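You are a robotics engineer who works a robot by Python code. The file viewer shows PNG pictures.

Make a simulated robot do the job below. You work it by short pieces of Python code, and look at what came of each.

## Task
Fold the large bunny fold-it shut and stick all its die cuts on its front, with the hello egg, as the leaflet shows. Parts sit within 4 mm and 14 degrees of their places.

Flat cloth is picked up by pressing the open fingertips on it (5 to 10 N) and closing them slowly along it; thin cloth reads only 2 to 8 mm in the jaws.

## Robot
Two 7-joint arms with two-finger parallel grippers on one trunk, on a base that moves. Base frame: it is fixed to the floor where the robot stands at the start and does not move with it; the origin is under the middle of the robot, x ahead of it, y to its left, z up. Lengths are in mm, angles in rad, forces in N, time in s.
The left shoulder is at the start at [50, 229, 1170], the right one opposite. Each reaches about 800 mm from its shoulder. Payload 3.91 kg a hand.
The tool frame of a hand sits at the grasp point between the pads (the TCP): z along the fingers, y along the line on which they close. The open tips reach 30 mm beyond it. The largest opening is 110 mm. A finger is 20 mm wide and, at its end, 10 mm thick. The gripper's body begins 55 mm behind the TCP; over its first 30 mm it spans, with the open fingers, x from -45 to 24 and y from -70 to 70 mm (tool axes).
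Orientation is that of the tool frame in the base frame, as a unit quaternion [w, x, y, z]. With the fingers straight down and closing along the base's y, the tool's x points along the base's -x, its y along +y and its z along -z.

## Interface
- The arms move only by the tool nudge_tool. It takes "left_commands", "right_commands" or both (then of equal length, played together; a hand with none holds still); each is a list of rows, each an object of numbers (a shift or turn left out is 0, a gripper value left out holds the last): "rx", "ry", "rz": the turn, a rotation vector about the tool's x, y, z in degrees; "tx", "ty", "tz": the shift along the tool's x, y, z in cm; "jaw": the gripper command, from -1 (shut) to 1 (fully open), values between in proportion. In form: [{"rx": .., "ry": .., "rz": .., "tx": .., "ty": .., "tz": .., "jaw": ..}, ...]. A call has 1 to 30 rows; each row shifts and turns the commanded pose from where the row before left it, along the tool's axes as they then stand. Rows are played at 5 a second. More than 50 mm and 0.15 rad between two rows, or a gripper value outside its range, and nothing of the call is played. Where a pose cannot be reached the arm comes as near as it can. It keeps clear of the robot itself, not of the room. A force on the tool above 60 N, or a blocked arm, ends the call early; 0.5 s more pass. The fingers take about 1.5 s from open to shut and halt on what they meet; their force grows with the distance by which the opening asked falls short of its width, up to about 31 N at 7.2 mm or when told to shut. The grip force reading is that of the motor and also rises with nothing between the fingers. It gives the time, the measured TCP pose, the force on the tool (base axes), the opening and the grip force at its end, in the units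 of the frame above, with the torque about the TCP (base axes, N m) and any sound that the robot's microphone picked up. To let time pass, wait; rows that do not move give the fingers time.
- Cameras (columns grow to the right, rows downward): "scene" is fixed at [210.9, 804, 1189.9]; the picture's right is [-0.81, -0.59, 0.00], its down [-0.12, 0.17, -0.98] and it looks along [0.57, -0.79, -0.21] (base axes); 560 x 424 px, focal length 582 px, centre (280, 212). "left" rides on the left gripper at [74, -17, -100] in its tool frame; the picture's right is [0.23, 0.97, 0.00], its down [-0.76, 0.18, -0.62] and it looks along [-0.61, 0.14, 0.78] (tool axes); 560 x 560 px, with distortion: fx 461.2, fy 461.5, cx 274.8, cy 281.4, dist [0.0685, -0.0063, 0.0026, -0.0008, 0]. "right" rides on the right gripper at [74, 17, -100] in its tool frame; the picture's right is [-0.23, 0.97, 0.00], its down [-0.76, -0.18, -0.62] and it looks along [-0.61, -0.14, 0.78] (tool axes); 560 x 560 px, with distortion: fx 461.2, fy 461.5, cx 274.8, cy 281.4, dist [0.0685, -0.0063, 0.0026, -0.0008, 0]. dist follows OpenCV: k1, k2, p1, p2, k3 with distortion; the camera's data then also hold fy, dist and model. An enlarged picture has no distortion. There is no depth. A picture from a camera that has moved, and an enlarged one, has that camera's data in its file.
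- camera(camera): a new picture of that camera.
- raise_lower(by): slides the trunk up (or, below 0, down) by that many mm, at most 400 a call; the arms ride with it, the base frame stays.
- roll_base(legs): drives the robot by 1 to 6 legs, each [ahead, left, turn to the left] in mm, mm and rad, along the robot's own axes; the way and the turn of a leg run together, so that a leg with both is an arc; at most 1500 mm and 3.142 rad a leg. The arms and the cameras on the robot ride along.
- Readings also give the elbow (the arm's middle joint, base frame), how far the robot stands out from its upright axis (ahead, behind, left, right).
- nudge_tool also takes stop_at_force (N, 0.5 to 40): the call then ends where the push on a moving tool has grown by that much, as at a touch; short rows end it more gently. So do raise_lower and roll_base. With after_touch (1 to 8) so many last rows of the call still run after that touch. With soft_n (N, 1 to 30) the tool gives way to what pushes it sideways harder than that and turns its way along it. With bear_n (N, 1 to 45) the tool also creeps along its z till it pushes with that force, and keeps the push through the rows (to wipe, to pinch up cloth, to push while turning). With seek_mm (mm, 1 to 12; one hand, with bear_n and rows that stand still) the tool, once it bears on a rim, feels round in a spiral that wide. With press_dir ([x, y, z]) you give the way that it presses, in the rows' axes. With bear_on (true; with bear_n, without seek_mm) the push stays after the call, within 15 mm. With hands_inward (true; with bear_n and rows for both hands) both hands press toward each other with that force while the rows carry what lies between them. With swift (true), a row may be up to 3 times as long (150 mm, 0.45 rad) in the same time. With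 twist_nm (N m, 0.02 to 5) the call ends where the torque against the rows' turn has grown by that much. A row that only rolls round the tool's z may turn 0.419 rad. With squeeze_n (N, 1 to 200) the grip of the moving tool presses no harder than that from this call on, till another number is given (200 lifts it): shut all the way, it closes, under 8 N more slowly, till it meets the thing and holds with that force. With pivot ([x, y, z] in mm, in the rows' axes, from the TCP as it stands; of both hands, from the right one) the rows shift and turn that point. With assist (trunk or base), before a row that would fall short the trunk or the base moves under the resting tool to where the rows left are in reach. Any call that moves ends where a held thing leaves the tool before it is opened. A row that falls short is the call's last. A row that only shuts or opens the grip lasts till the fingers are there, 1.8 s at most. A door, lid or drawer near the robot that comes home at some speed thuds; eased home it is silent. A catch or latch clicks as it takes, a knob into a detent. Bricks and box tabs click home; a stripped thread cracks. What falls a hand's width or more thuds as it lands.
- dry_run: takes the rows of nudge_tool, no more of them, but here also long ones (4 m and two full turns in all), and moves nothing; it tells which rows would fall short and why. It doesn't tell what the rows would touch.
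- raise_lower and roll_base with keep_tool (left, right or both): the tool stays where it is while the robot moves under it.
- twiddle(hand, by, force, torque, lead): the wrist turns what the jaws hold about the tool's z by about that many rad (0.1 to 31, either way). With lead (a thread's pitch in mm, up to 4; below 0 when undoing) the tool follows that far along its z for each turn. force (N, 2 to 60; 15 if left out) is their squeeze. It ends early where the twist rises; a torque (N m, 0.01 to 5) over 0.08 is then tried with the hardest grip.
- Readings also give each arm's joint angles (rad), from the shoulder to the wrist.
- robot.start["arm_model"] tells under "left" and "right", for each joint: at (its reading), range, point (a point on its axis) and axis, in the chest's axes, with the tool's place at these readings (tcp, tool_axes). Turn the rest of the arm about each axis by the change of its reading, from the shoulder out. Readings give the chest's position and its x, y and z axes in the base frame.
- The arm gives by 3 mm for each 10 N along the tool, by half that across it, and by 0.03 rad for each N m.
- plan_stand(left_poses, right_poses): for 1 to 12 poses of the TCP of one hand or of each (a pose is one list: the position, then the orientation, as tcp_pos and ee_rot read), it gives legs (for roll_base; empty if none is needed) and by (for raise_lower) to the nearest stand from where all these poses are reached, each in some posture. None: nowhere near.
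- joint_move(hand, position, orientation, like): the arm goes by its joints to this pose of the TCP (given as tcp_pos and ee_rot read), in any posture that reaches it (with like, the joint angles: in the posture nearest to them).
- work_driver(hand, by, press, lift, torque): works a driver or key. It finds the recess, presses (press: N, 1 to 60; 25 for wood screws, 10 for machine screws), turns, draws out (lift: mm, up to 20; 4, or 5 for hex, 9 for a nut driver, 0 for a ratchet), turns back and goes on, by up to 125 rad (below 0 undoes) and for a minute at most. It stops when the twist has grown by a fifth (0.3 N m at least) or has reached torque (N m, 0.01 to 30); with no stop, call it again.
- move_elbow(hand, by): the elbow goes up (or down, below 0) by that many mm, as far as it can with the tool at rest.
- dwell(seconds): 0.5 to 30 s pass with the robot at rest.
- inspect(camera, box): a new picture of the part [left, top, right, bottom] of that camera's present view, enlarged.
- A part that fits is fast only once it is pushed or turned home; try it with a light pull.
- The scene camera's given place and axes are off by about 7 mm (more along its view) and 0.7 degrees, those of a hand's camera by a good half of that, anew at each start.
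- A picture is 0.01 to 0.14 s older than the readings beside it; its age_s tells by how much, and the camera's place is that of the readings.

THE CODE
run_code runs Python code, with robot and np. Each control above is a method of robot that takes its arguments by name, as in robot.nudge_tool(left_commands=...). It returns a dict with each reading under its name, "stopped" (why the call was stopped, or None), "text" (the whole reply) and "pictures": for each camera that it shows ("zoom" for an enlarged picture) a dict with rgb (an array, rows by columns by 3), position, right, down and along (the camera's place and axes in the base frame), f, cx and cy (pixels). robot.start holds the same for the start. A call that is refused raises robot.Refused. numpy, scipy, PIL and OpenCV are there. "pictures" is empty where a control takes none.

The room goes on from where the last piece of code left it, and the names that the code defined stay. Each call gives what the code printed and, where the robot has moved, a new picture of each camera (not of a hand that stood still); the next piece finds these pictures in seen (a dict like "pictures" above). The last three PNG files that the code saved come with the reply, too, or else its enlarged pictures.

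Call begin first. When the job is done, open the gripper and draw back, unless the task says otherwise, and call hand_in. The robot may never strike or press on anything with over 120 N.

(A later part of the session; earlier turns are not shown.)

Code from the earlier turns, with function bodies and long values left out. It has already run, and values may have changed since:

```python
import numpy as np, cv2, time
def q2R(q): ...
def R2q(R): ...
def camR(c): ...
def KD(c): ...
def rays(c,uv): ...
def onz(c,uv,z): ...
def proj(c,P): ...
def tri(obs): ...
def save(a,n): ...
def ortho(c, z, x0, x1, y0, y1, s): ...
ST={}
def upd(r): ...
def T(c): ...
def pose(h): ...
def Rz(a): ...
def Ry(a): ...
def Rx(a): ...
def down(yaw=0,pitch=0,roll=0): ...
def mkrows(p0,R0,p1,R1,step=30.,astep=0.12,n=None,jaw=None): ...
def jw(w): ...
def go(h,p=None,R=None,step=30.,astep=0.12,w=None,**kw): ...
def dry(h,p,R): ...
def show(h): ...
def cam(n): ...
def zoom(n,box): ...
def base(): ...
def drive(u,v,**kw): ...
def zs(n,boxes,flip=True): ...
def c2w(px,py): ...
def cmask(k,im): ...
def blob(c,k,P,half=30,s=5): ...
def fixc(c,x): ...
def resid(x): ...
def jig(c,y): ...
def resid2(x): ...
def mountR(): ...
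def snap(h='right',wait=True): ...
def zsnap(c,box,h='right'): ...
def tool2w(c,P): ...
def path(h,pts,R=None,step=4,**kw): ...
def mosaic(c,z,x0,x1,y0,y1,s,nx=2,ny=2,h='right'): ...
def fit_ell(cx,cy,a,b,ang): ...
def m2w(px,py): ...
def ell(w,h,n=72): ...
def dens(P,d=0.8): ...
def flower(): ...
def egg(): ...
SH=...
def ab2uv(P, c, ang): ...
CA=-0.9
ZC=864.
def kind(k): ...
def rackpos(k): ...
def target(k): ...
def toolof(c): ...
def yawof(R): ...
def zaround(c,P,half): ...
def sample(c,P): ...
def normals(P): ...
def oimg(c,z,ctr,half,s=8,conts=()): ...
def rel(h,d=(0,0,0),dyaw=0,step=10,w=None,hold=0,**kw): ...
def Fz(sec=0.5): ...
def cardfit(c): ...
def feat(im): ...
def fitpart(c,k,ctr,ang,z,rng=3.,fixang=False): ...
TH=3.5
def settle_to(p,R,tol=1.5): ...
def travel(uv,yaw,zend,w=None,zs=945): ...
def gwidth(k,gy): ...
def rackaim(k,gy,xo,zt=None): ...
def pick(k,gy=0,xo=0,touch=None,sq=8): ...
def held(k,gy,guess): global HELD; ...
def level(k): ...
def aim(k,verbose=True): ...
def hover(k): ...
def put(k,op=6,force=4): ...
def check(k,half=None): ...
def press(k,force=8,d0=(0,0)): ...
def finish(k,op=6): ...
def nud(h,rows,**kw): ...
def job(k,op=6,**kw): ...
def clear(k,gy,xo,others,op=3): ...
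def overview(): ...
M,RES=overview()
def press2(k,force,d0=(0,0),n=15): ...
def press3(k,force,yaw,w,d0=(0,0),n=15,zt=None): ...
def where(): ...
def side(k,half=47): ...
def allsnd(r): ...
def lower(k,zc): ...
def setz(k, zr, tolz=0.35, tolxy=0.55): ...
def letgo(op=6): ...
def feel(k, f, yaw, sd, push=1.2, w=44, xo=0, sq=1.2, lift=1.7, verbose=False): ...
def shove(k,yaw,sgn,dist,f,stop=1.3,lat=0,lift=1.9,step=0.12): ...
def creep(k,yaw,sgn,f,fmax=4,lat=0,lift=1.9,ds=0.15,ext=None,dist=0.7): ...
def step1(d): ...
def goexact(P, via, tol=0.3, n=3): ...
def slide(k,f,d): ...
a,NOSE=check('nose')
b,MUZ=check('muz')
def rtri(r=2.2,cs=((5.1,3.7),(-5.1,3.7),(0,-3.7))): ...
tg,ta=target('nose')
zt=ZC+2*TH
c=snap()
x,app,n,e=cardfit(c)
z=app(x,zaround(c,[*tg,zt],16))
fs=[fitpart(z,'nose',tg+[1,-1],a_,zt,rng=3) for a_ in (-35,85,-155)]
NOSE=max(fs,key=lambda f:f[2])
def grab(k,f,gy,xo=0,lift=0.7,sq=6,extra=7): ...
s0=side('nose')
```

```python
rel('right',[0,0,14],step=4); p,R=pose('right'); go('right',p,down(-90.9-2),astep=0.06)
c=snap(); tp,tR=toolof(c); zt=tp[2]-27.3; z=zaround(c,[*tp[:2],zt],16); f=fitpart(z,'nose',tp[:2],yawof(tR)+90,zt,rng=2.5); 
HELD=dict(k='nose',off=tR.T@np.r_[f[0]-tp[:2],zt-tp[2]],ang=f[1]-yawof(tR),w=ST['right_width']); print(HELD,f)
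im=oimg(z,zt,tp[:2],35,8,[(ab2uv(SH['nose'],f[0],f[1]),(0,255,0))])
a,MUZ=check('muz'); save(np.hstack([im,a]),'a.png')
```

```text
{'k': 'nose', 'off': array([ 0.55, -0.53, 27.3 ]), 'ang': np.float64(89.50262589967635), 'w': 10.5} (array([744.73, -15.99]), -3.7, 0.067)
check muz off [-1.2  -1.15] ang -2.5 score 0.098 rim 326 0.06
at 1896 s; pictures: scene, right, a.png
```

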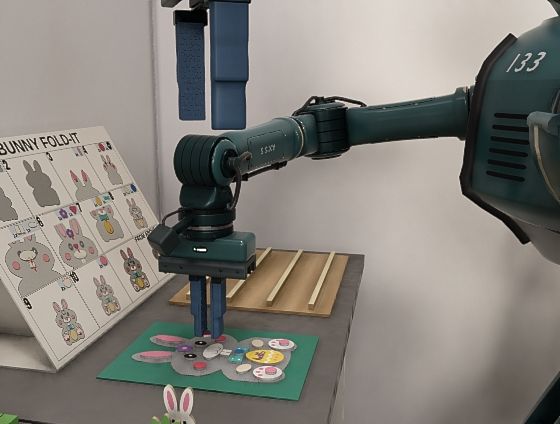

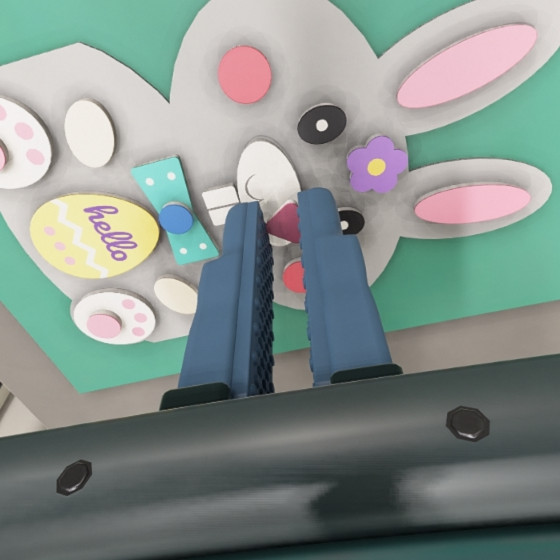

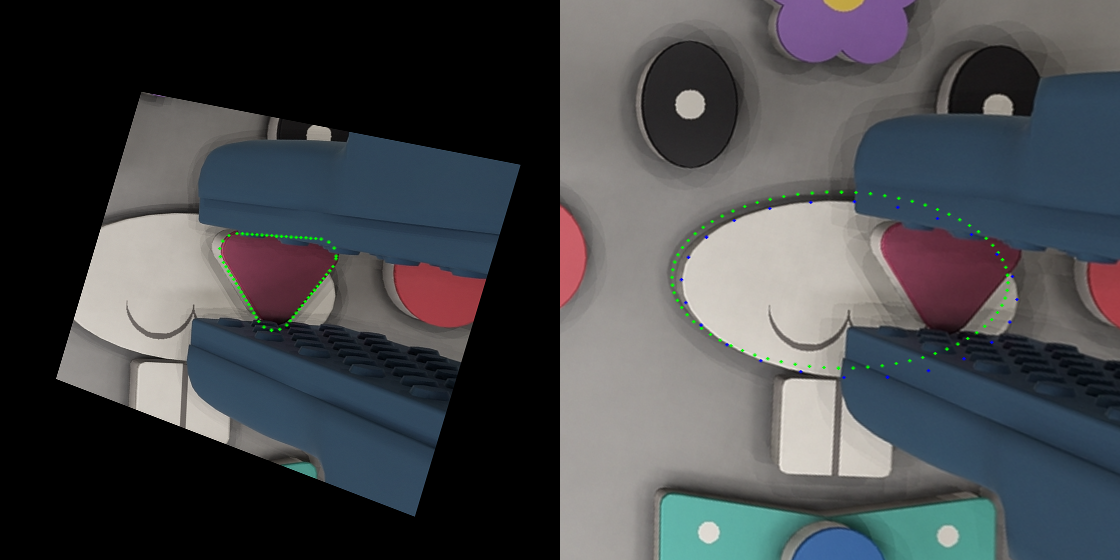

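```python
src8=r'''
def pressx(k,f,force=8,d0=(0,0),n=12,yaw=None,w=0.5):
    zt=894.4+(TH-0.15)*(1+level(k)); P=f[0]+np.array(d0)
    if yaw is not None: travel(P,yaw,914,w=w,zs=922)
    else: nud('right',[dict(jaw=jw(w))]+[{}]*1)
    goexact(np.r_[P,zt+1.6],np.array([0,0,3.]),n=2)
    r=rel('right',[0,0,-5],step=0.5,stop_at_force=2.5)
    if r['stopped']:
        r=nud('right',[{}]*n,bear_n=force); c=snap(wait=False); x,app,n_,e=cardfit(c); tp,tR=toolof(app(x))
        print('pressed',k,r['right_mean force'],'tip z',round(tp[2]-30,1),'at',tp[:2]-P)
    step1([0,0,force*0.3+3]); rel('right',[0,0,12],step=6,w=70,hold=3)
def body(k):
    f=CUR[k]; return ab2uv(SH[kind(k)],f[0],f[1])
def plantap(k,want=None):
    S=body(k); others=np.vstack([body(o) for o in CUR if o!=k and level(o)==level(k)]); best=None
    for yaw in np.arange(-150,26,5.)+CA:
        R=down(yaw)[:2,:2]; L=(S-CUR[k][0])@R; O=(others-CUR[k][0])@R
        for sgn in (1,-1):
            i=np.argmax(-sgn*L[:,0]); ext=-sgn*L[i,0]; flat=np.abs(-sgn*L[:,0]-ext)<0.03; yc=(L[flat,1].max()+L[flat,1].min())/2
            for w,s in ((0.5,0),(100,1),(100,-1),(60,1),(60,-1)):
                ty=yc-s*(w/2+3.5)-(2 if s==0 else 0); cx=-sgn*(ext+10+1.5)
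                dx=np.abs(O[:,0]-cx)-11.5; dy=np.abs(np.abs(O[:,1]-ty)-(w/2+4.5))-4.5
                cl=np.where((dx<0)&(dy<0),np.maximum(dx,dy),np.hypot(np.maximum(dx,0),np.maximum(dy,0))).min()
                if level(k)==0:   # second-level parts must be clear too
                    O2=(np.vstack([body(o) for o in CUR if level(o)==1])-CUR[k][0])@R
                    dx=np.abs(O2[:,0]-cx)-11.5; dy=np.abs(np.abs(O2[:,1]-ty)-(w/2+5))-5
                    cl=min(cl,np.where((dx<0)&(dy<0),np.maximum(dx,dy),np.hypot(np.maximum(dx,0),np.maximum(dy,0))).min())
                sc_=min(cl,4)-abs(yc)*0.15-(s!=0)*0.8-abs(yaw+30)*0.002
                if want is not None: sc_+=4*(sgn*R[:,0])@want
                if best is None or sc_>best[0]: best=(sc_,dict(yaw=yaw,sgn=sgn,w=w,touch=CUR[k][0]+R@[-sgn*(ext+10),ty],cl=round(float(cl),1),yc=round(float(yc),1)))
    return best[1]
def approach(k,pl):
    dr=pl['sgn']*down(pl['yaw'])[:2,0]; zc=894.4+(TH-0.2)*level(k)+1.7
    at=lambda g: np.r_[pl['touch']-dr*g,zc]
    travel(at(2.4)[:2],pl['yaw'],912,w=pl['w'],zs=922)
    goexact(at(2.4)+[0,0,5.5],np.array([0,0,3.]),n=1); tp=where(); step1(at(2.4)-tp); return dr,at
def leave(k,dr):
    step1(np.r_[-dr*2.2,0]); rel('right',[0,0,14],step=4); p=where(); rel('right',[*(CUR[k][0]-p[:2]),0],step=8,w=70,hold=3)
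def tap(k,pl=None,gs=(-0.15,-0.35,-0.55,-0.75)):
    pl=pl or plantap(k); dr,at=approach(k,pl); log=[]; res=False; F0=None
    for g in gs:
        tp=where(); step1(at(1.15)-tp)
        if F0 is None: F0=Fz(5)
        tp=where(); step1(at(g)-tp); F=Fz(4)-F0; tp=where(); got=(pl['touch']-tp[:2])@dr; fs=float(-F[:2]@dr)
        log.append('ask %.2f got %.2f F %.2f Fz %.1f'%(g,got,fs,F[2]))
        if fs>0.3: res=True; break
    leave(k,dr); old=CUR[k][0]; im,f=check(k); CUR[k]=f
    print(k,'HOLDS' if res else 'LOOSE','|'.join(log),'moved',round(float((f[0]-old)@dr),2),{a:b for a,b in pl.items() if a!='touch'})
    return res,im
'''
open('h8.py','w').write(src8); exec(src8)
HELD['off']=np.array([0.4,-0.25,27.3]); tp,tR=toolof(snap()); P=target('nose')[0]+[-1.1,-1.15]-(tR@HELD['off'])[:2]
goexact(np.r_[P,905],np.array([0,0,4.]),n=1); print(goexact(np.r_[P,899.2],np.array([0,0,2.5]))-np.r_[P,899.2],Fz())
letgo(); a,NOSE=check('nose'); pressx('nose',NOSE,d0=(0.7,0)); b,NOSE=check('nose'); c_,MUZ=check('muz')
save(np.hstack([a,b,c_]),'a.png')
```

```text
[ 0.11 -0.27  0.32] [ 0.33 -0.24 -0.05]
opened 16.6
check nose off [-0.65 -1.25] ang -2.5 score 0.21 rim 302 0.06
(touch)
pressed nose [-0.52, -0.35, 7.69] tip z 871.6 at [0.78 1.08]
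check nose off [-1.   -0.15] ang -2.5 score 0.217 rim 310 0.05
check muz off [-1.25 -1.15] ang -3.0 score 0.205 rim 310 0.05
at 1925 s; pictures: scene, right, a.png
```

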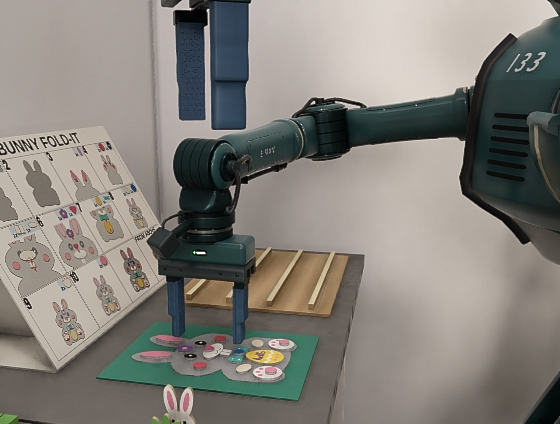

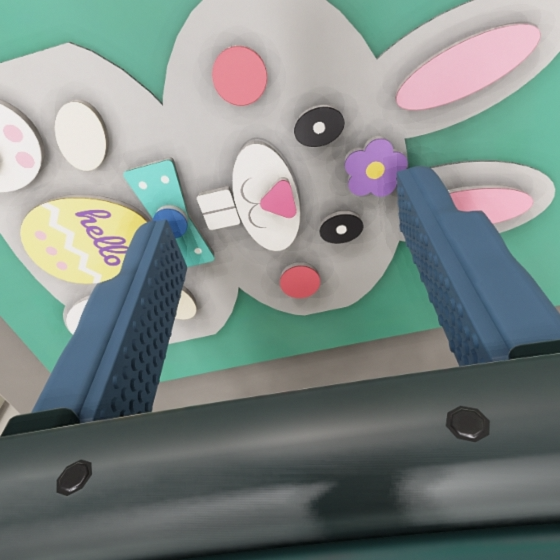

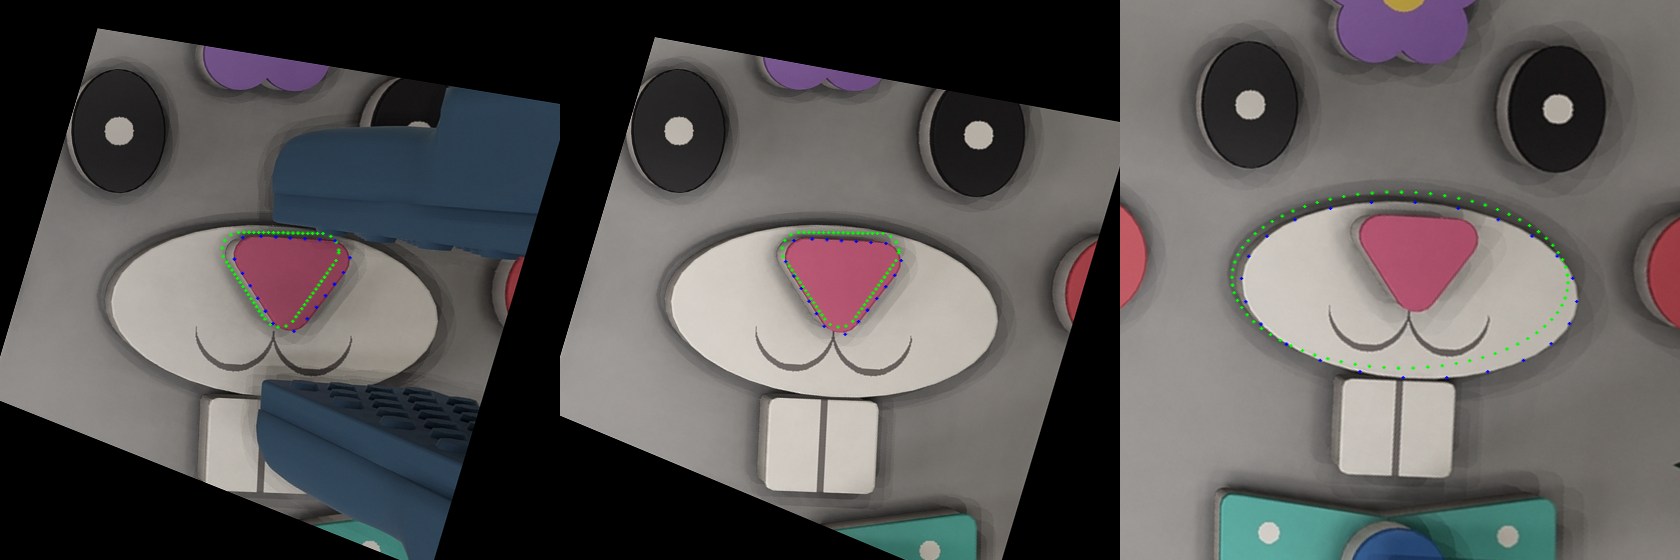

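```python
CUR=dict(RES); CUR['nose']=NOSE; CUR['muz']=MUZ
def look(k,yaw):
    travel(CUR[k][0],yaw,916,w=70,zs=922); im,CUR[k]=check(k); return im
def test(k,want=None):
    look(k,plantap(k,want)['yaw']); return tap(k,plantap(k,want))
for k in CUR: print(k,{a:b for a,b in plantap(k).items() if a!='touch'})
r1,a=test('chkR',want=np.array([.7,-.7]))
pressx('chkR',CUR['chkR']); r2,b=test('chkR',want=np.array([.7,-.7]))
r3,c_=test('chkL'); save(np.hstack([a,b,c_]),'a.png')
```

```text
earL {'yaw': np.float64(9.1), 'sgn': 1, 'w': 0.5, 'cl': 35.9, 'yc': -0.0}
earR {'yaw': np.float64(-10.9), 'sgn': 1, 'w': 0.5, 'cl': 40.7, 'yc': 0.0}
eyeL {'yaw': np.float64(-100.9), 'sgn': -1, 'w': 0.5, 'cl': 4.2, 'yc': 0.7}
eyeR {'yaw': np.float64(-80.9), 'sgn': 1, 'w': 0.5, 'cl': 5.7, 'yc': 1.2}
chkL {'yaw': np.float64(-30.9), 'sgn': -1, 'w': 0.5, 'cl': 13.8, 'yc': 0.0}
chkR {'yaw': np.float64(-30.9), 'sgn': 1, 'w': 0.5, 'cl': 14.2, 'yc': 0.0}
muz {'yaw': np.float64(-50.9), 'sgn': -1, 'w': 0.5, 'cl': 3.6, 'yc': 9.6}
teeth {'yaw': np.float64(-90.9), 'sgn': -1, 'w': 100, 'cl': 0.6, 'yc': -4.7}
nose {'yaw': np.float64(-55.9), 'sgn': 1, 'w': 0.5, 'cl': 31.0, 'yc': -0.4}
flow {'yaw': np.float64(-0.9), 'sgn': 1, 'w': 0.5, 'cl': 4.5, 'yc': 0.2}
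bow {'yaw': np.float64(-70.9), 'sgn': 1, 'w': 0.5, 'cl': 6.1, 'yc': 0.9}
egg {'yaw': np.float64(-0.9), 'sgn': -1, 'w': 0.5, 'cl': 16.1, 'yc': 0.1}
knot {'yaw': np.float64(-30.9), 'sgn': -1, 'w': 0.5, 'cl': 26.4, 'yc': -0.0}
pawL {'yaw': np.float64(-115.9), 'sgn': -1, 'w': 0.5, 'cl': 9.8, 'yc': -0.0}
pawR {'yaw': np.float64(-65.9), 'sgn': 1, 'w': 0.5, 'cl': 7.4, 'yc': -0.0}
footL {'yaw': np.float64(4.1), 'sgn': -1, 'w': 0.5, 'cl': 5.7, 'yc': -0.1}
footR {'yaw': np.float64(-100.9), 'sgn': 1, 'w': 0.5, 'cl': 7.2, 'yc': 0.3}
padL {'yaw': np.float64(-30.9), 'sgn': 1, 'w': 0.5, 'cl': 26.3, 'yc': -0.0}
padR {'yaw': np.float64(-30.9), 'sgn': 1, 'w': 0.5, 'cl': 46.3, 'yc': -0.0}
check chkR off [-0.75  0.85] ang 0.0 score 0.221 rim 230 0.07
check chkR off [0.6 0.5] ang 0.0 score 0.223 rim 193 0.06
chkR LOOSE ask -0.15 got 0.20 F -0.15 Fz -0.1|ask -0.35 got 0.21 F 0.00 Fz -0.1|ask -0.55 got -1.20 F -0.05 Fz -0.2|ask -0.75 got -0.50 F -0.17 Fz -0.1 moved 1.39 {'yaw': np.float64(-15.9), 'sgn': -1, 'w': 0.5, 'cl': 4.1, 'yc': 0.0}
(touch)
pressed chkR [-0.18, -1.42, 7.43] tip z 868.2 at [0.11 0.97]
check chkR off [0.65 0.65] ang 0.0 score 0.23 rim 201 0.06
check chkR off [0.6  0.65] ang 0.0 score 0.231 rim 187 0.06
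chkR HOLDS ask -0.15 got -0.08 F 0.75 Fz 0.0 moved -0.04 {'yaw': np.float64(-30.9), 'sgn': -1, 'w': 0.5, 'cl': 4.5, 'yc': 0.0}
check chkL off [ 0.25 -0.25] ang 0.0 score 0.228 rim 299 0.08
check chkL off [ 1.15 -0.9 ] ang 0.0 score 0.222 rim 286 0.08
chkL HOLDS ask -0.15 got -0.81 F 0.62 Fz 0.0 moved 1.11 {'yaw': np.float64(-30.9), 'sgn': -1, 'w': 0.5, 'cl': 13.7, 'yc': 0.0}
at 2044 s; pictures: scene, right, a.png
```

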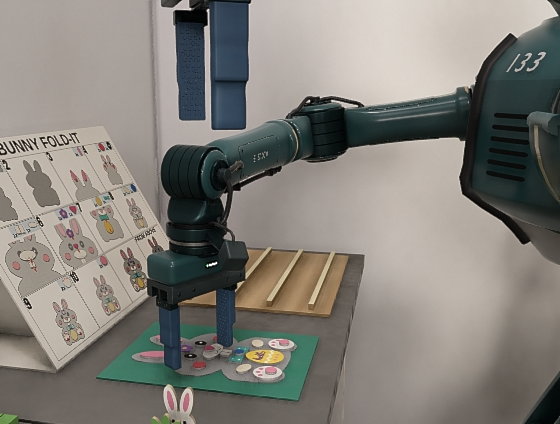

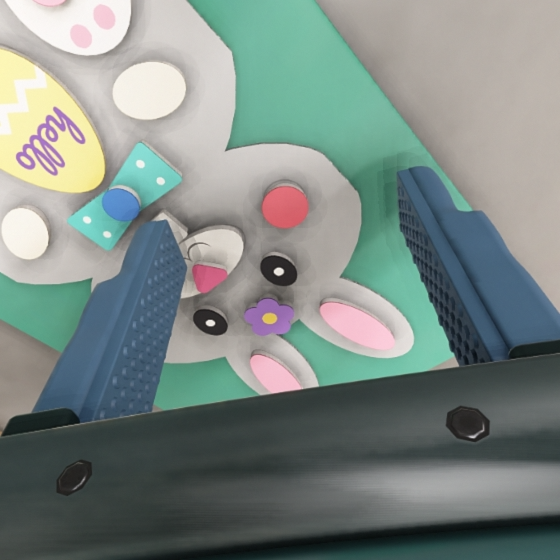

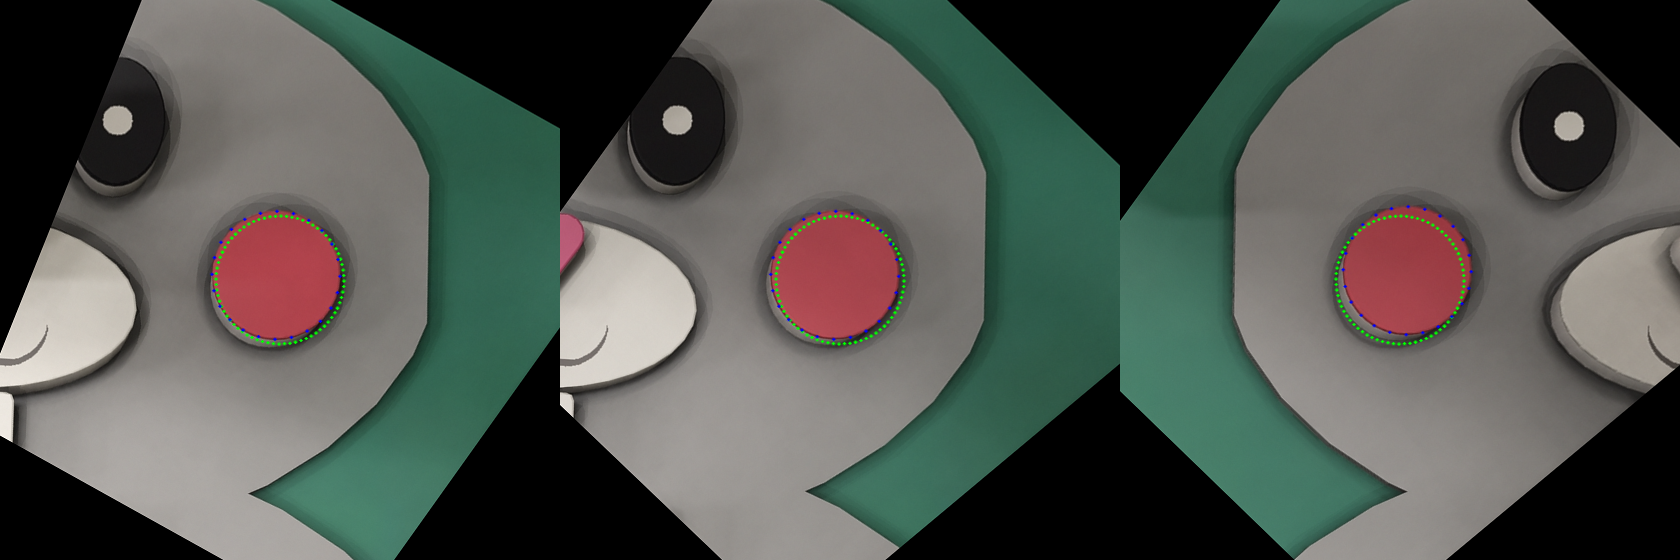

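```python
dr=np.array([0.86,-0.51,0]); step1([0,0,3]); p0=where()
for L in (2.5,2.5,3.2,3.2,1.4):
    o=[]
    for s_ in (1,-1,1,-1):
        step1(dr*L*s_); p1=where(); o.append(p1-p0-dr*L*s_); p0=p1
    print(L,np.array(o)@dr,np.array(o)[:,2])
```

```text
2.5 [ 0.46  0.34 -0.32  0.25] [ 0.24 -0.18  0.06 -1.04]
2.5 [-0.09  0.34 -1.    1.06] [ 1.    0.18 -0.15 -0.14]
3.2 [-1.17  1.12 -0.26  0.22] [ 0.14  0.07 -0.16 -0.02]
3.2 [-0.21 -0.33 -0.4   0.33] [ 0.02  0.01 -0.02 -0.8 ]
1.4 [-0.64  0.7   0.32  0.64] [ 0.95 -0.21  0.17 -0.09]
at 2066 s; pictures: scene, right
```

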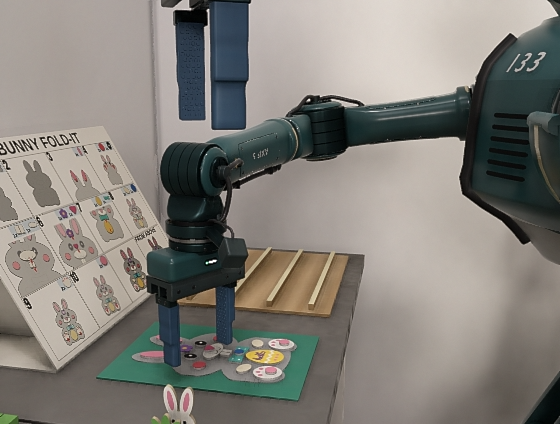

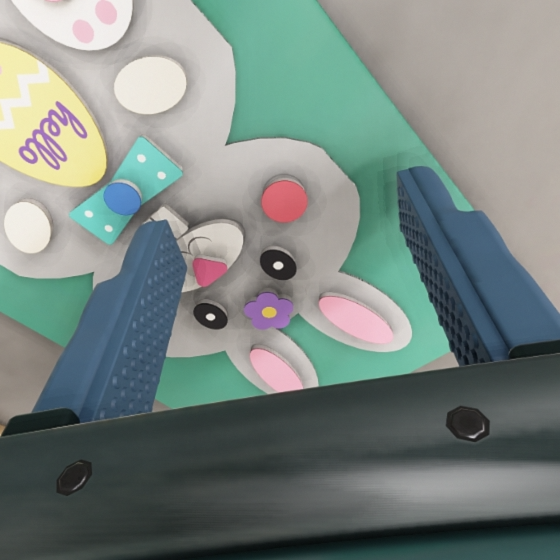

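```python
def fingerpos(y):
    c=snap(); x,app,n,e=cardfit(c); tp,tR=toolof(app(x)); return tp+tR@[0,y,30],tR
f0,tR=fingerpos(38); o=[]
for i in range(24):
    nud('right',[dict(rz=0.15)]); f1_,tR1=fingerpos(38); o.append('%.2f,%.2f,%.2f'%tuple((f1_-f0)@tR))
print(' | '.join(o))
```

```text
0.11,0.03,-0.02 | 0.12,0.02,0.96 | -0.07,-0.01,0.76 | -0.08,-0.01,0.74 | -0.19,0.06,-0.13 | -0.22,0.03,-0.04 | -0.46,-0.01,-0.13 | -0.47,-0.01,-0.18 | -0.49,-0.01,-0.17 | -0.84,-0.04,0.02 | -0.84,-0.03,0.00 | -0.85,-0.03,-0.00 | -1.12,-0.10,1.01 | -1.07,-0.06,0.93 | -1.10,-0.08,0.93 | -1.11,-0.09,0.94 | -1.47,-0.13,0.97 | -1.47,-0.13,0.97 | -1.47,-0.13,0.95 | -1.82,-0.08,-0.14 | -1.87,-0.10,-0.06 | -1.81,-0.08,-0.08 | -2.11,-0.09,-0.19 | -2.11,-0.11,-0.18
at 2087 s; pictures: scene, right
```

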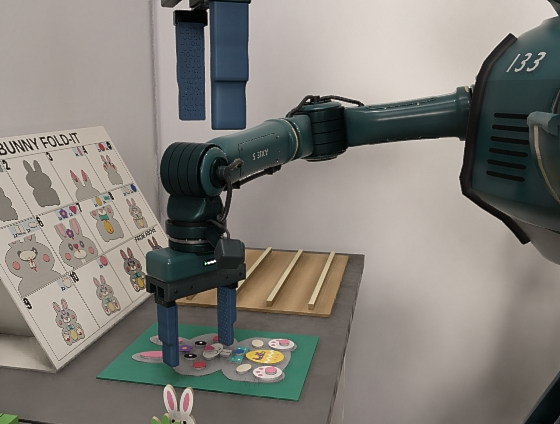

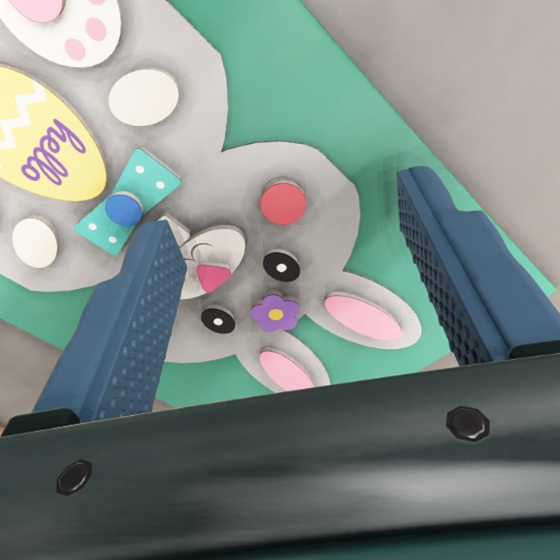

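```python
src9=r'''
def plantap(k,want=None):
    S=body(k); oth=[body(o) for o in CUR if o!=k and level(o)>=level(k)]; others=np.vstack(oth+([S] if False else [])); best=None
    for yaw in np.arange(-150,26,5.)+CA:
        R=down(yaw)[:2,:2]; L=(S-CUR[k][0])@R; O=(others-CUR[k][0])@R
        for sgn in (1,-1):
            ext=(-sgn*L[:,0]).max(); flat=np.abs(-sgn*L[:,0]-ext)<0.05; yc=(L[flat,1].max()+L[flat,1].min())/2
            if k=='teeth' and abs(abs(yaw-CA)-90)<1: yc=0.
            for w in (36,44,52,60,70,85,100):
              for s in (1,-1):
                ty=yc-s*(w/2+3.5); cx=-sgn*(ext+10+1.5)
                dx=np.abs(O[:,0]-cx)-12.5; dy=np.abs(np.abs(O[:,1]-ty)-(w/2+5))-5
                cl=np.where((dx<0)&(dy<0),np.maximum(dx,dy),np.hypot(np.maximum(dx,0),np.maximum(dy,0))).min()
                sc_=min(cl,4)-abs(yc)*0.1-w*0.03-abs(yaw+40)*0.002
                if want is not None: sc_+=2*(sgn*R[:,0])@want
                if best is None or sc_>best[0]: best=(sc_,dict(yaw=float(yaw),sgn=sgn,w=w,s=s,touch=CUR[k][0]+R@[-sgn*(ext+10),ty],cl=round(float(cl),1),yc=round(float(yc),1)))
    return best[1]
def tap(k,pl):
    R0=down(pl['yaw']); dr=pl['sgn']*R0[:2,0]; zc=894.4+(TH-0.2)*level(k)+1.6; r_=pl['s']*(pl['w']/2+3.5); T0=pl['touch']+R0[:2,1]*r_
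    def gapz(wait=True):
        c=snap(wait=wait); x,app,n,e=cardfit(c); tp,tR=toolof(app(x)); q=tp+tR@[0,r_,30]; return float((T0-q[:2])@dr),float(q[2]+30-zc),q
    at=lambda g,dz: np.r_[T0-dr*g,zc-30+dz]
    travel(pl['touch']-dr*2,pl['yaw'],912,w=pl['w'],zs=922)
    g,dz,q=gapz(); step1(at(2.2,6)-q); g,dz,q=gapz(); step1(at(2.2,3.5)-q); g,dz,q=gapz(); step1(at(2.2,0.2)-q)
    for i in range(4):
        g,dz,q=gapz()
        if abs(dz)<0.65: break
        step1([0,0,-dz*0.8])
    F0=Fz(4); log=['start %.2f z %.1f'%(g,dz)]; res=False; rz=-pl['sgn']*pl['s']*0.5; tot=0
    if g>1.6:
        n=int((g-1.0)/(abs(r_)*0.0087)); nud('right',[dict(rz=rz)]*n); tot+=n
    for i in range(22):
        nud('right',[dict(rz=rz)]); tot+=1; F=Fz(1.5)-F0; g,dz,q=gapz(False); fs=float(-F[:2]@dr)
        if g<0.5: log.append('%.2f/%.1f'%(g,fs))
        if fs>0.25 and g<0.6:
            F=Fz(4)-F0; fs=float(-F[:2]@dr); log.append('(%.2f Fz %.1f z %.1f)'%(fs,F[2],dz))
            if fs>0.25: res=True; break
        if g<-0.8: break
    nud('right',[dict(rz=-rz*3)]*3); rel('right',[*(-dr*1.2),0]); rel('right',[0,0,14],step=4)
    p=where(); rel('right',[*(CUR[k][0]-p[:2]),0],step=8,w=70,hold=3); old=CUR[k][0]; im,f=check(k); CUR[k]=f; mv=float((f[0]-old)@dr)
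    res=res and abs(mv)<0.35
    print('==',k,'HOLDS' if res else 'LOOSE',' '.join(log),'moved',round(mv,2),{a:b for a,b in pl.items() if a!='touch'})
    return res,im
def test(k,want='home'):
    if isinstance(want,str):
        d=target(k)[0]-CUR[k][0]; want=d/max(np.linalg.norm(d),1.5)
    look(k,plantap(k,want)['yaw']); pl=plantap(k,want)
    if pl['cl']<1.5: print('tight',pl); return None,np.zeros((560,560,3),'u1')
    return tap(k,pl)
'''
open('h9.py','w').write(src9); exec(src9)
for k in CUR: print(k,{a:b for a,b in plantap(k).items() if a!='touch'})
OK={'chkR':True}
pressx('chkL',CUR['chkL'],yaw=-0.9); OK['chkL'],a=test('chkL')
OK['nose'],b=test('nose',want=np.array([0.9,0.4])); _,CUR['muz']=check('muz'); save(np.hstack([a,b]),'a.png')
```

```text
earL {'yaw': -80.9, 'sgn': 1, 'w': 36, 's': -1, 'cl': 7.2, 'yc': -0.0}
earR {'yaw': -10.9, 'sgn': 1, 'w': 36, 's': 1, 'cl': 40.9, 'yc': 0.0}
eyeL {'yaw': -95.9, 'sgn': -1, 'w': 36, 's': 1, 'cl': 6.8, 'yc': 0.2}
eyeR {'yaw': -40.9, 'sgn': 1, 'w': 36, 's': 1, 'cl': 4.7, 'yc': 1.8}
chkL {'yaw': -40.9, 'sgn': -1, 'w': 36, 's': -1, 'cl': 19.5, 'yc': 0.0}
chkR {'yaw': -40.9, 'sgn': 1, 'w': 36, 's': 1, 'cl': 15.9, 'yc': -0.0}
muz {'yaw': -120.9, 'sgn': 1, 'w': 36, 's': -1, 'cl': 4.2, 'yc': 6.7}
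teeth {'yaw': -90.9, 'sgn': -1, 'w': 85, 's': 1, 'cl': 0.7, 'yc': 0.0}
nose {'yaw': -55.9, 'sgn': 1, 'w': 36, 's': 1, 'cl': 26.1, 'yc': -0.4}
flow {'yaw': -0.9, 'sgn': 1, 'w': 36, 's': 1, 'cl': 7.8, 'yc': -0.1}
bow {'yaw': -60.9, 'sgn': 1, 'w': 70, 's': 1, 'cl': 4.6, 'yc': -3.1}
egg {'yaw': -15.9, 'sgn': -1, 'w': 36, 's': 1, 'cl': 6.8, 'yc': -1.1}
knot {'yaw': -40.9, 'sgn': 1, 'w': 36, 's': 1, 'cl': 12.6, 'yc': -0.0}
pawL {'yaw': -115.9, 'sgn': -1, 'w': 36, 's': 1, 'cl': 6.2, 'yc': 0.0}
pawR {'yaw': -65.9, 'sgn': 1, 'w': 36, 's': 1, 'cl': 6.4, 'yc': 0.0}
footL {'yaw': -80.9, 'sgn': -1, 'w': 36, 's': 1, 'cl': 6.5, 'yc': -0.1}
footR {'yaw': -95.9, 'sgn': 1, 'w': 36, 's': 1, 'cl': 7.3, 'yc': -0.3}
padL {'yaw': -40.9, 'sgn': 1, 'w': 36, 's': 1, 'cl': 15.5, 'yc': -0.0}
padR {'yaw': -40.9, 'sgn': 1, 'w': 36, 's': 1, 'cl': 50.1, 'yc': -0.0}
(touch)
pressed chkL [-0.29, -1.24, 7.81] tip z 867.9 at [ 0.2  -0.55]
check chkL off [ 1.25 -1.  ] ang 0.0 score 0.219 rim 292 0.06
check chkL off [ 1.25 -1.  ] ang 0.0 score 0.224 rim 292 0.06
== chkL HOLDS start 1.80 z -0.2 0.34/0.1 0.19/0.0 -0.03/0.0 -0.19/0.2 -0.21/0.3 (0.42 Fz 0.1 z -0.6) moved 0.0 {'yaw': -5.9, 'sgn': 1, 'w': 36, 's': -1, 'cl': 5.4, 'yc': -0.0}
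check nose off [-1.25 -0.25] ang -1.5 score 0.219 rim 281 0.06
check nose off [-1.25 -0.15] ang -1.5 score 0.21 rim 278 0.06
== nose LOOSE start 2.24 z -0.1 0.32/0.2 0.10/0.1 -0.09/0.2 -0.26/0.1 -0.48/0.2 -0.60/-0.2 -0.85/0.2 moved 0.03 {'yaw': 19.1, 'sgn': -1, 'w': 36, 's': -1, 'cl': 5.3, 'yc': 1.3}
check muz off [-1.25 -1.15] ang -2.0 score 0.186 rim 277 0.06
at 2179 s; pictures: scene, right, a.png
```

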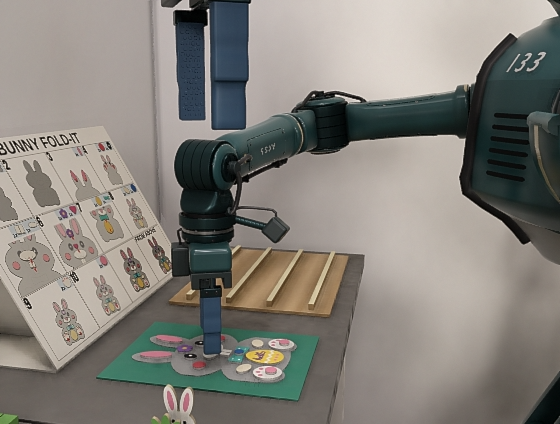

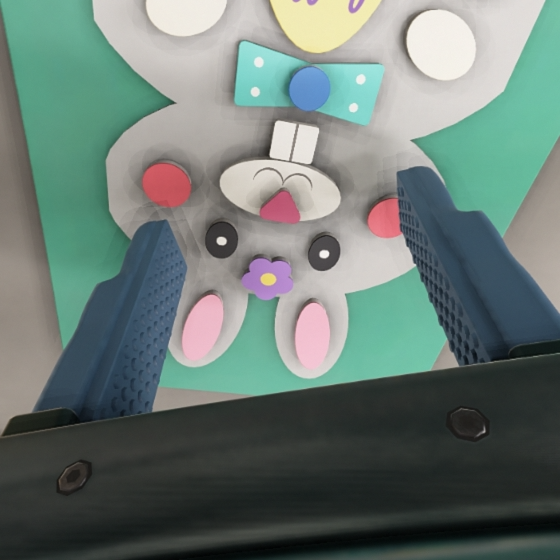

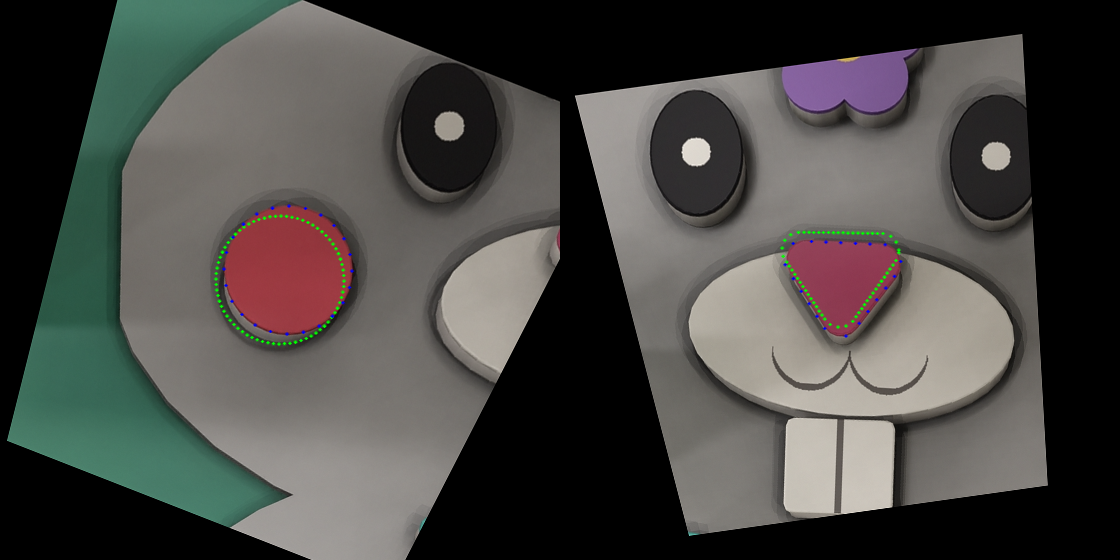

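```python
src9=src9.replace("if g<-0.8: break","if g<-lim: break").replace("def tap(k,pl):","def tap(k,pl,lim=1.1):").replace("def test(k,want='home'):","def test(k,want='home',lim=1.1):").replace("return tap(k,pl)","return tap(k,pl,lim)").replace("range(22)","range(28)"); exec(src9)
OK['nose'],b=test('nose',want=np.array([0.9,0.4]),lim=1.7); _,CUR['muz']=check('muz'); save(b,'a.png')
```

```text
check nose off [-1.15 -0.15] ang -2.0 score 0.222 rim 282 0.06
check nose off [-1.25 -0.25] ang -1.5 score 0.21 rim 287 0.06
== nose HOLDS start 1.63 z -0.2 0.01/0.2 -0.13/0.4 (0.28 Fz 0.1 z 0.3) moved -0.13 {'yaw': 19.1, 'sgn': -1, 'w': 36, 's': -1, 'cl': 5.3, 'yc': 1.4}
check muz off [-1.25 -1.15] ang -2.0 score 0.183 rim 287 0.05
at 2216 s; pictures: scene, a.png
```

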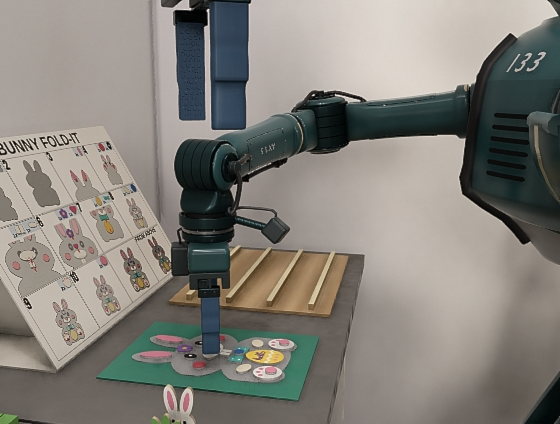

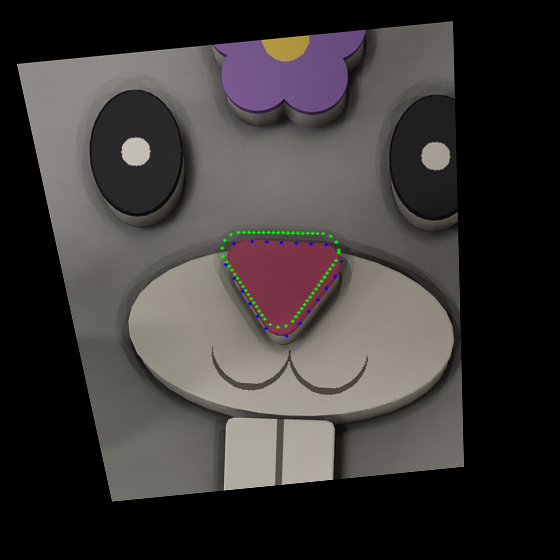

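```python
src9=src9.replace("F0=Fz(4)","F0=Fz(10)").replace("F=Fz(1.5)-F0","F=Fz(2.5)-F0").replace("if fs>0.25 and g<0.6","if fs>0.35 and g<0.6").replace("F=Fz(4)-F0","F=Fz(6)-F0").replace("if fs>0.25: res=True","if fs>0.42: res=True"); exec(src9)
OK['nose'],b=test('nose',want=np.array([0.9,0.4]),lim=1.7); _,CUR['muz']=check('muz'); save(b,'a.png')
```

```text
check nose off [-1.25 -0.25] ang -2.0 score 0.223 rim 280 0.06
check nose off [-0.6  -0.15] ang -2.5 score 0.216 rim 278 0.05
== nose LOOSE start 1.49 z -0.4 0.31/0.1 0.17/0.1 -0.08/-0.1 -0.24/0.1 -0.32/0.4 (0.37 Fz -0.3 z -0.2) -0.43/0.6 (0.57 Fz -0.1 z -0.2) moved 0.65 {'yaw': 19.1, 'sgn': -1, 'w': 36, 's': -1, 'cl': 5.3, 'yc': 1.4}
check muz off [-0.65 -1.  ] ang -3.5 score 0.196 rim 278 0.07
at 2286 s; pictures: scene, a.png
```

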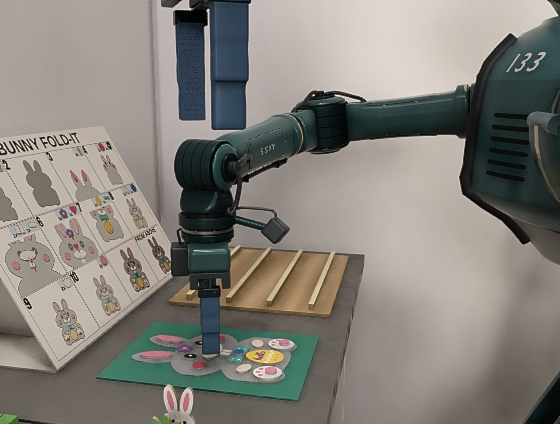

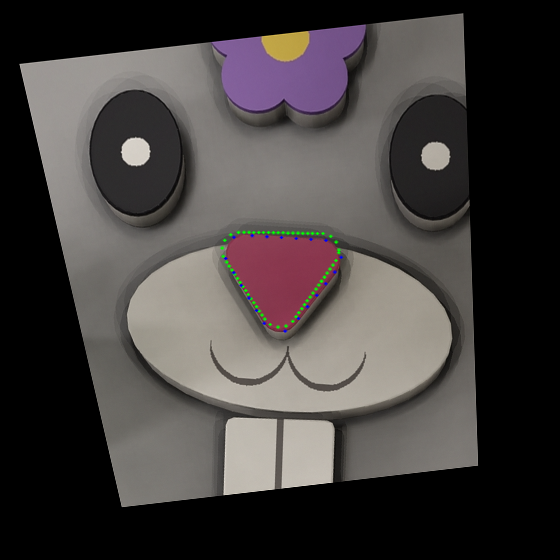

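```python
src9=src9.replace("nud('right',[dict(rz=-rz*3)]*3); rel('right',[*(-dr*1.2),0])","nud('right',[dict(rz=-np.sign(rz)*np.degrees(3.0/abs(r_)))])"); exec(src9)
BASE={'nose':'muz','knot':'bow','padL':'footL','padR':'footR'}
def secure(k,pressfirst=False,tries=3,d0=(0,0),yaw=-0.9):
    for i in range(tries):
        if pressfirst or i>0:
            look(k,yaw); pressx(k,CUR[k],d0=d0)
        ok,im=test(k,lim=1.5)
        if k in BASE: _,CUR[BASE[k]]=check(BASE[k])
        OK[k]=ok
        if ok or ok is None: return im
    look(k,yaw); pressx(k,CUR[k],d0=d0); im,CUR[k]=check(k); OK[k]='pressed'; return im
ims=[secure(k) for k in ('earL','earR','eyeL')]; save(np.hstack(ims),'a.png'); print(OK)
```

```text
check earL off [-1.85 -0.25] ang 0.0 score 0.218 rim 218 0.05
check earL off [-1.85 -0.25] ang 0.0 score 0.218 rim 218 0.07
== earL HOLDS start 2.19 z 0.1 -0.13/0.1 0.46/-0.3 0.31/0.1 -0.21/-0.1 -0.32/0.1 -0.40/0.4 (0.59 Fz -0.1 z -1.1) moved 0.0 {'yaw': -35.9, 'sgn': -1, 'w': 36, 's': -1, 'cl': 4.1, 'yc': -11.0}
check earR off [0.4 0.4] ang 0.0 score 0.221 rim 233 0.07
check earR off [ 0.   -1.15] ang -0.5 score 0.218 rim 232 0.07
== earR LOOSE start 2.17 z -0.2 0.17/-0.0 0.28/0.1 0.09/0.1 -1.00/0.1 -1.19/0.2 -1.34/-0.0 -0.60/0.0 -0.77/-0.0 -1.36/-0.0 -1.60/-0.1 moved 1.6 {'yaw': -100.9, 'sgn': -1, 'w': 36, 's': -1, 'cl': 7.7, 'yc': 0.0}
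check earR off [-0.25 -1.25] ang -1.0 score 0.209 rim 219 0.06
(touch)
pressed earR [0.31, 0.44, 7.61] tip z 867.9 at [0.21 0.39]
check earR off [ 0.25 -1.15] ang -0.5 score 0.223 rim 229 0.09
check earR off [ 0.25 -1.15] ang -0.5 score 0.223 rim 219 0.07
== earR HOLDS start 1.91 z 0.1 0.30/-0.1 -0.29/0.0 -0.03/0.0 -0.22/0.1 -0.24/0.6 (0.56 Fz 0.0 z -1.0) moved 0.0 {'yaw': -100.9, 'sgn': 1, 'w': 36, 's': -1, 'cl': 28.2, 'yc': -0.1}
check eyeL off [-0.15  0.  ] ang 0.5 score 0.195 rim 339 0.08
check eyeL off [-0.15 -1.85] ang 0.5 score 0.193 rim 341 0.06
== eyeL LOOSE start 1.58 z 0.4 -0.10/-0.1 0.38/-0.1 0.20/-0.1 -0.03/0.1 -0.25/0.0 -1.30/-0.2 -1.51/0.1 moved 1.84 {'yaw': -95.9, 'sgn': -1, 'w': 36, 's': 1, 'cl': 6.4, 'yc': 0.5}
check eyeL off [-0.5  -1.75] ang 1.0 score 0.188 rim 282 0.06
(touch)
pressed eyeL [-0.39, -1.46, 7.64] tip z 868.0 at [-0.33 -0.42]
check eyeL off [-0.35 -2.15] ang 4.5 score 0.192 rim 336 0.06
check eyeL off [-0.5 -4.2] ang 2.5 score 0.191 rim 345 0.07
== eyeL LOOSE start 2.60 z 0.0 0.41/-0.0 0.31/0.3 -0.16/-0.3 -0.35/-0.2 -0.56/-0.1 -0.42/-0.1 -0.93/-0.1 -1.13/-0.1 -1.33/-0.1 -1.45/0.1 -1.74/-0.1 moved 2.05 {'yaw': -95.9, 'sgn': -1, 'w': 36, 's': 1, 'cl': 4.4, 'yc': 0.7}
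check eyeL off [-0.75 -4.1 ] ang 1.5 score 0.187 rim 286 0.05
(touch)
pressed eyeL [0.41, -2.43, 7.56] tip z 868.0 at [-0.18  0.38]
check eyeL off [-0.55 -4.1 ] ang 1.0 score 0.189 rim 362 0.09
check eyeL off [1.8 0.5] ang -6.5 score 0.013 rim 360 0.08
== eyeL LOOSE start 2.39 z 0.4 0.34/-0.1 0.32/0.4 (0.41 Fz -0.1 z 0.3) -0.01/0.2 -0.52/0.1 -0.64/0.1 -0.82/-0.1 -0.99/-0.0 -1.18/0.1 -2.31/-0.0 moved -4.96 {'yaw': -100.9, 'sgn': -1, 'w': 36, 's': 1, 'cl': 6.8, 'yc': 0.9}
check eyeL off [4.   0.25] ang 6.0 score 0.009 rim 281 0.06
(touch)
pressed eyeL [-0.41, -0.26, 7.65] tip z 867.8 at [0.37 0.67]
check eyeL off [3.15 0.6 ] ang 9.0 score 0.01 rim 279 0.05
{'chkR': True, 'chkL': True, 'nose': False, 'earL': True, 'earR': True, 'eyeL': 'pressed'}
at 2759 s; pictures: scene, right, a.png
```

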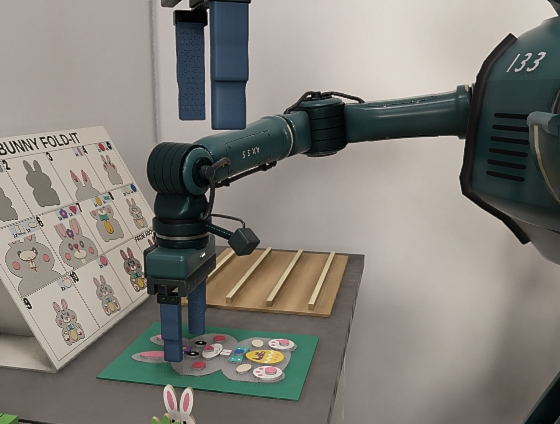

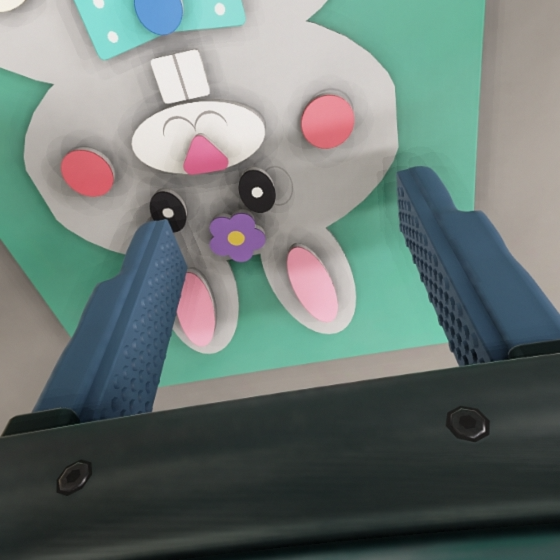

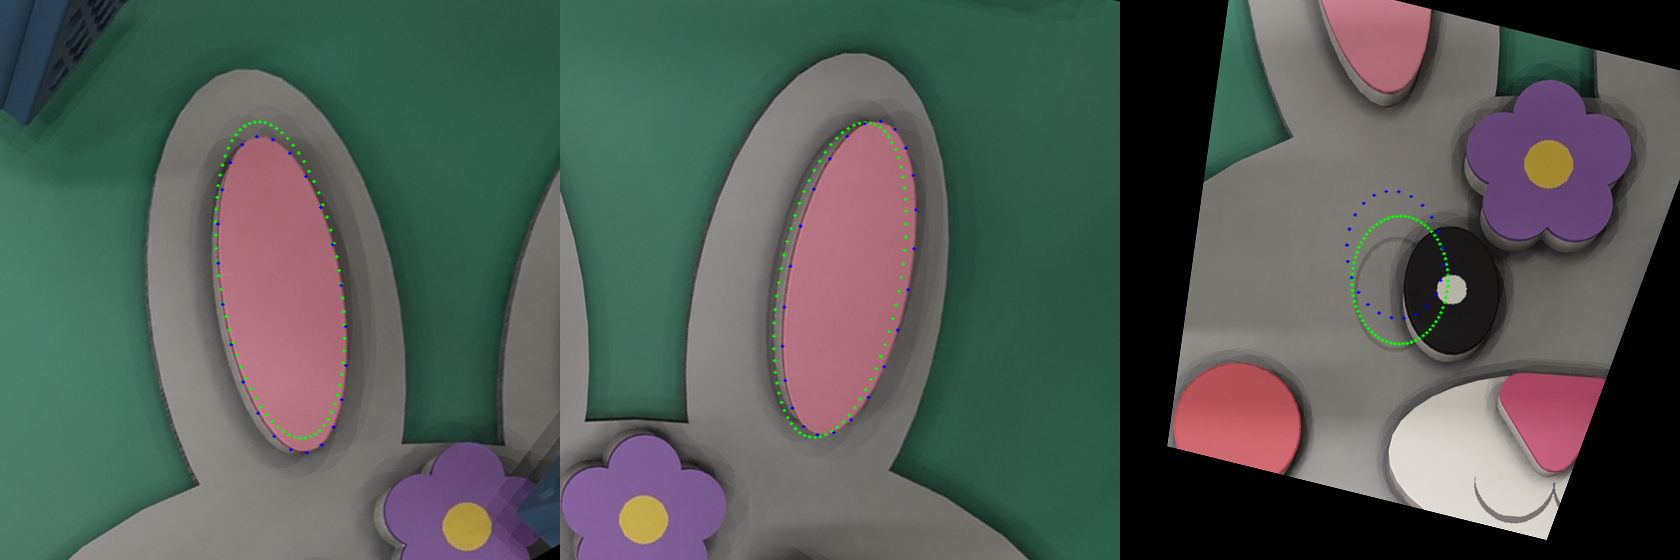

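```python
def check(k,half=None,guess=None):
    tg,ta=target(k); zt=ZC+TH*(1+level(k)); g=tg if guess is None else np.array(guess)
    c=snap(); x,app,n,e=cardfit(c); z=app(x,zaround(c,[*tg,zt],half or np.abs(SH[kind(k)]).max()+14)); f=fitpart(z,k,g,ta,zt,rng=4.5)
    print('check',k,'off',f[0]-tg,'ang',round(f[1]-ta,1),'score',f[2],'rim',n,round(e,2))
    return oimg(z,zt,tg,35,8,[(ab2uv(SH[kind(k)],tg,ta),(0,255,0)),(ab2uv(SH[kind(k)],f[0],f[1])[::3],(0,0,255))]),f
def drag(k,d,yaw,d0=(0,0),force=4):
    zt=894.4+(TH-0.15)*(1+level(k)); P=CUR[k][0]+np.array(d0)
    travel(P,yaw,914,w=0.5,zs=922); goexact(np.r_[P,zt+1.8],np.array([0,0,3.]),n=2)
    r=rel('right',[0,0,-5],step=0.5,stop_at_force=2.5); p0=where()
    p,R=pose('right'); rows=[{}]*3+mkrows(p,R,p+np.r_[d,0],R,step=0.5)+[{}]*3
    r=nud('right',rows,bear_n=force); print('dragged',where()-p0,r['right_mean force'])
    step1([0,0,5]); rel('right',[0,0,12],step=6); rel('right',[-d0[0],-d0[1],0],w=70,hold=3)
a,CUR['eyeL']=check('eyeL',guess=target('eyeL')[0]+[-1.2,-6.5])
drag('eyeL',target('eyeL')[0]-CUR['eyeL'][0],-90.9,d0=(-1.5,6))
b,CUR['eyeL']=check('eyeL',guess=target('eyeL')[0]+[0,-2.5]); save(np.hstack([a,b]),'a.png')
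```

```text
check eyeL off [-1.2 -6.4] ang 5.0 score 0.173 rim 279 0.06
(touch)
dragged [ 1.79  6.9  -0.43] [0.44, -1.87, 4.51]
check eyeL off [-1.  -6.6] ang 3.0 score 0.187 rim 336 0.06
at 2780 s; pictures: scene, right, a.png
```

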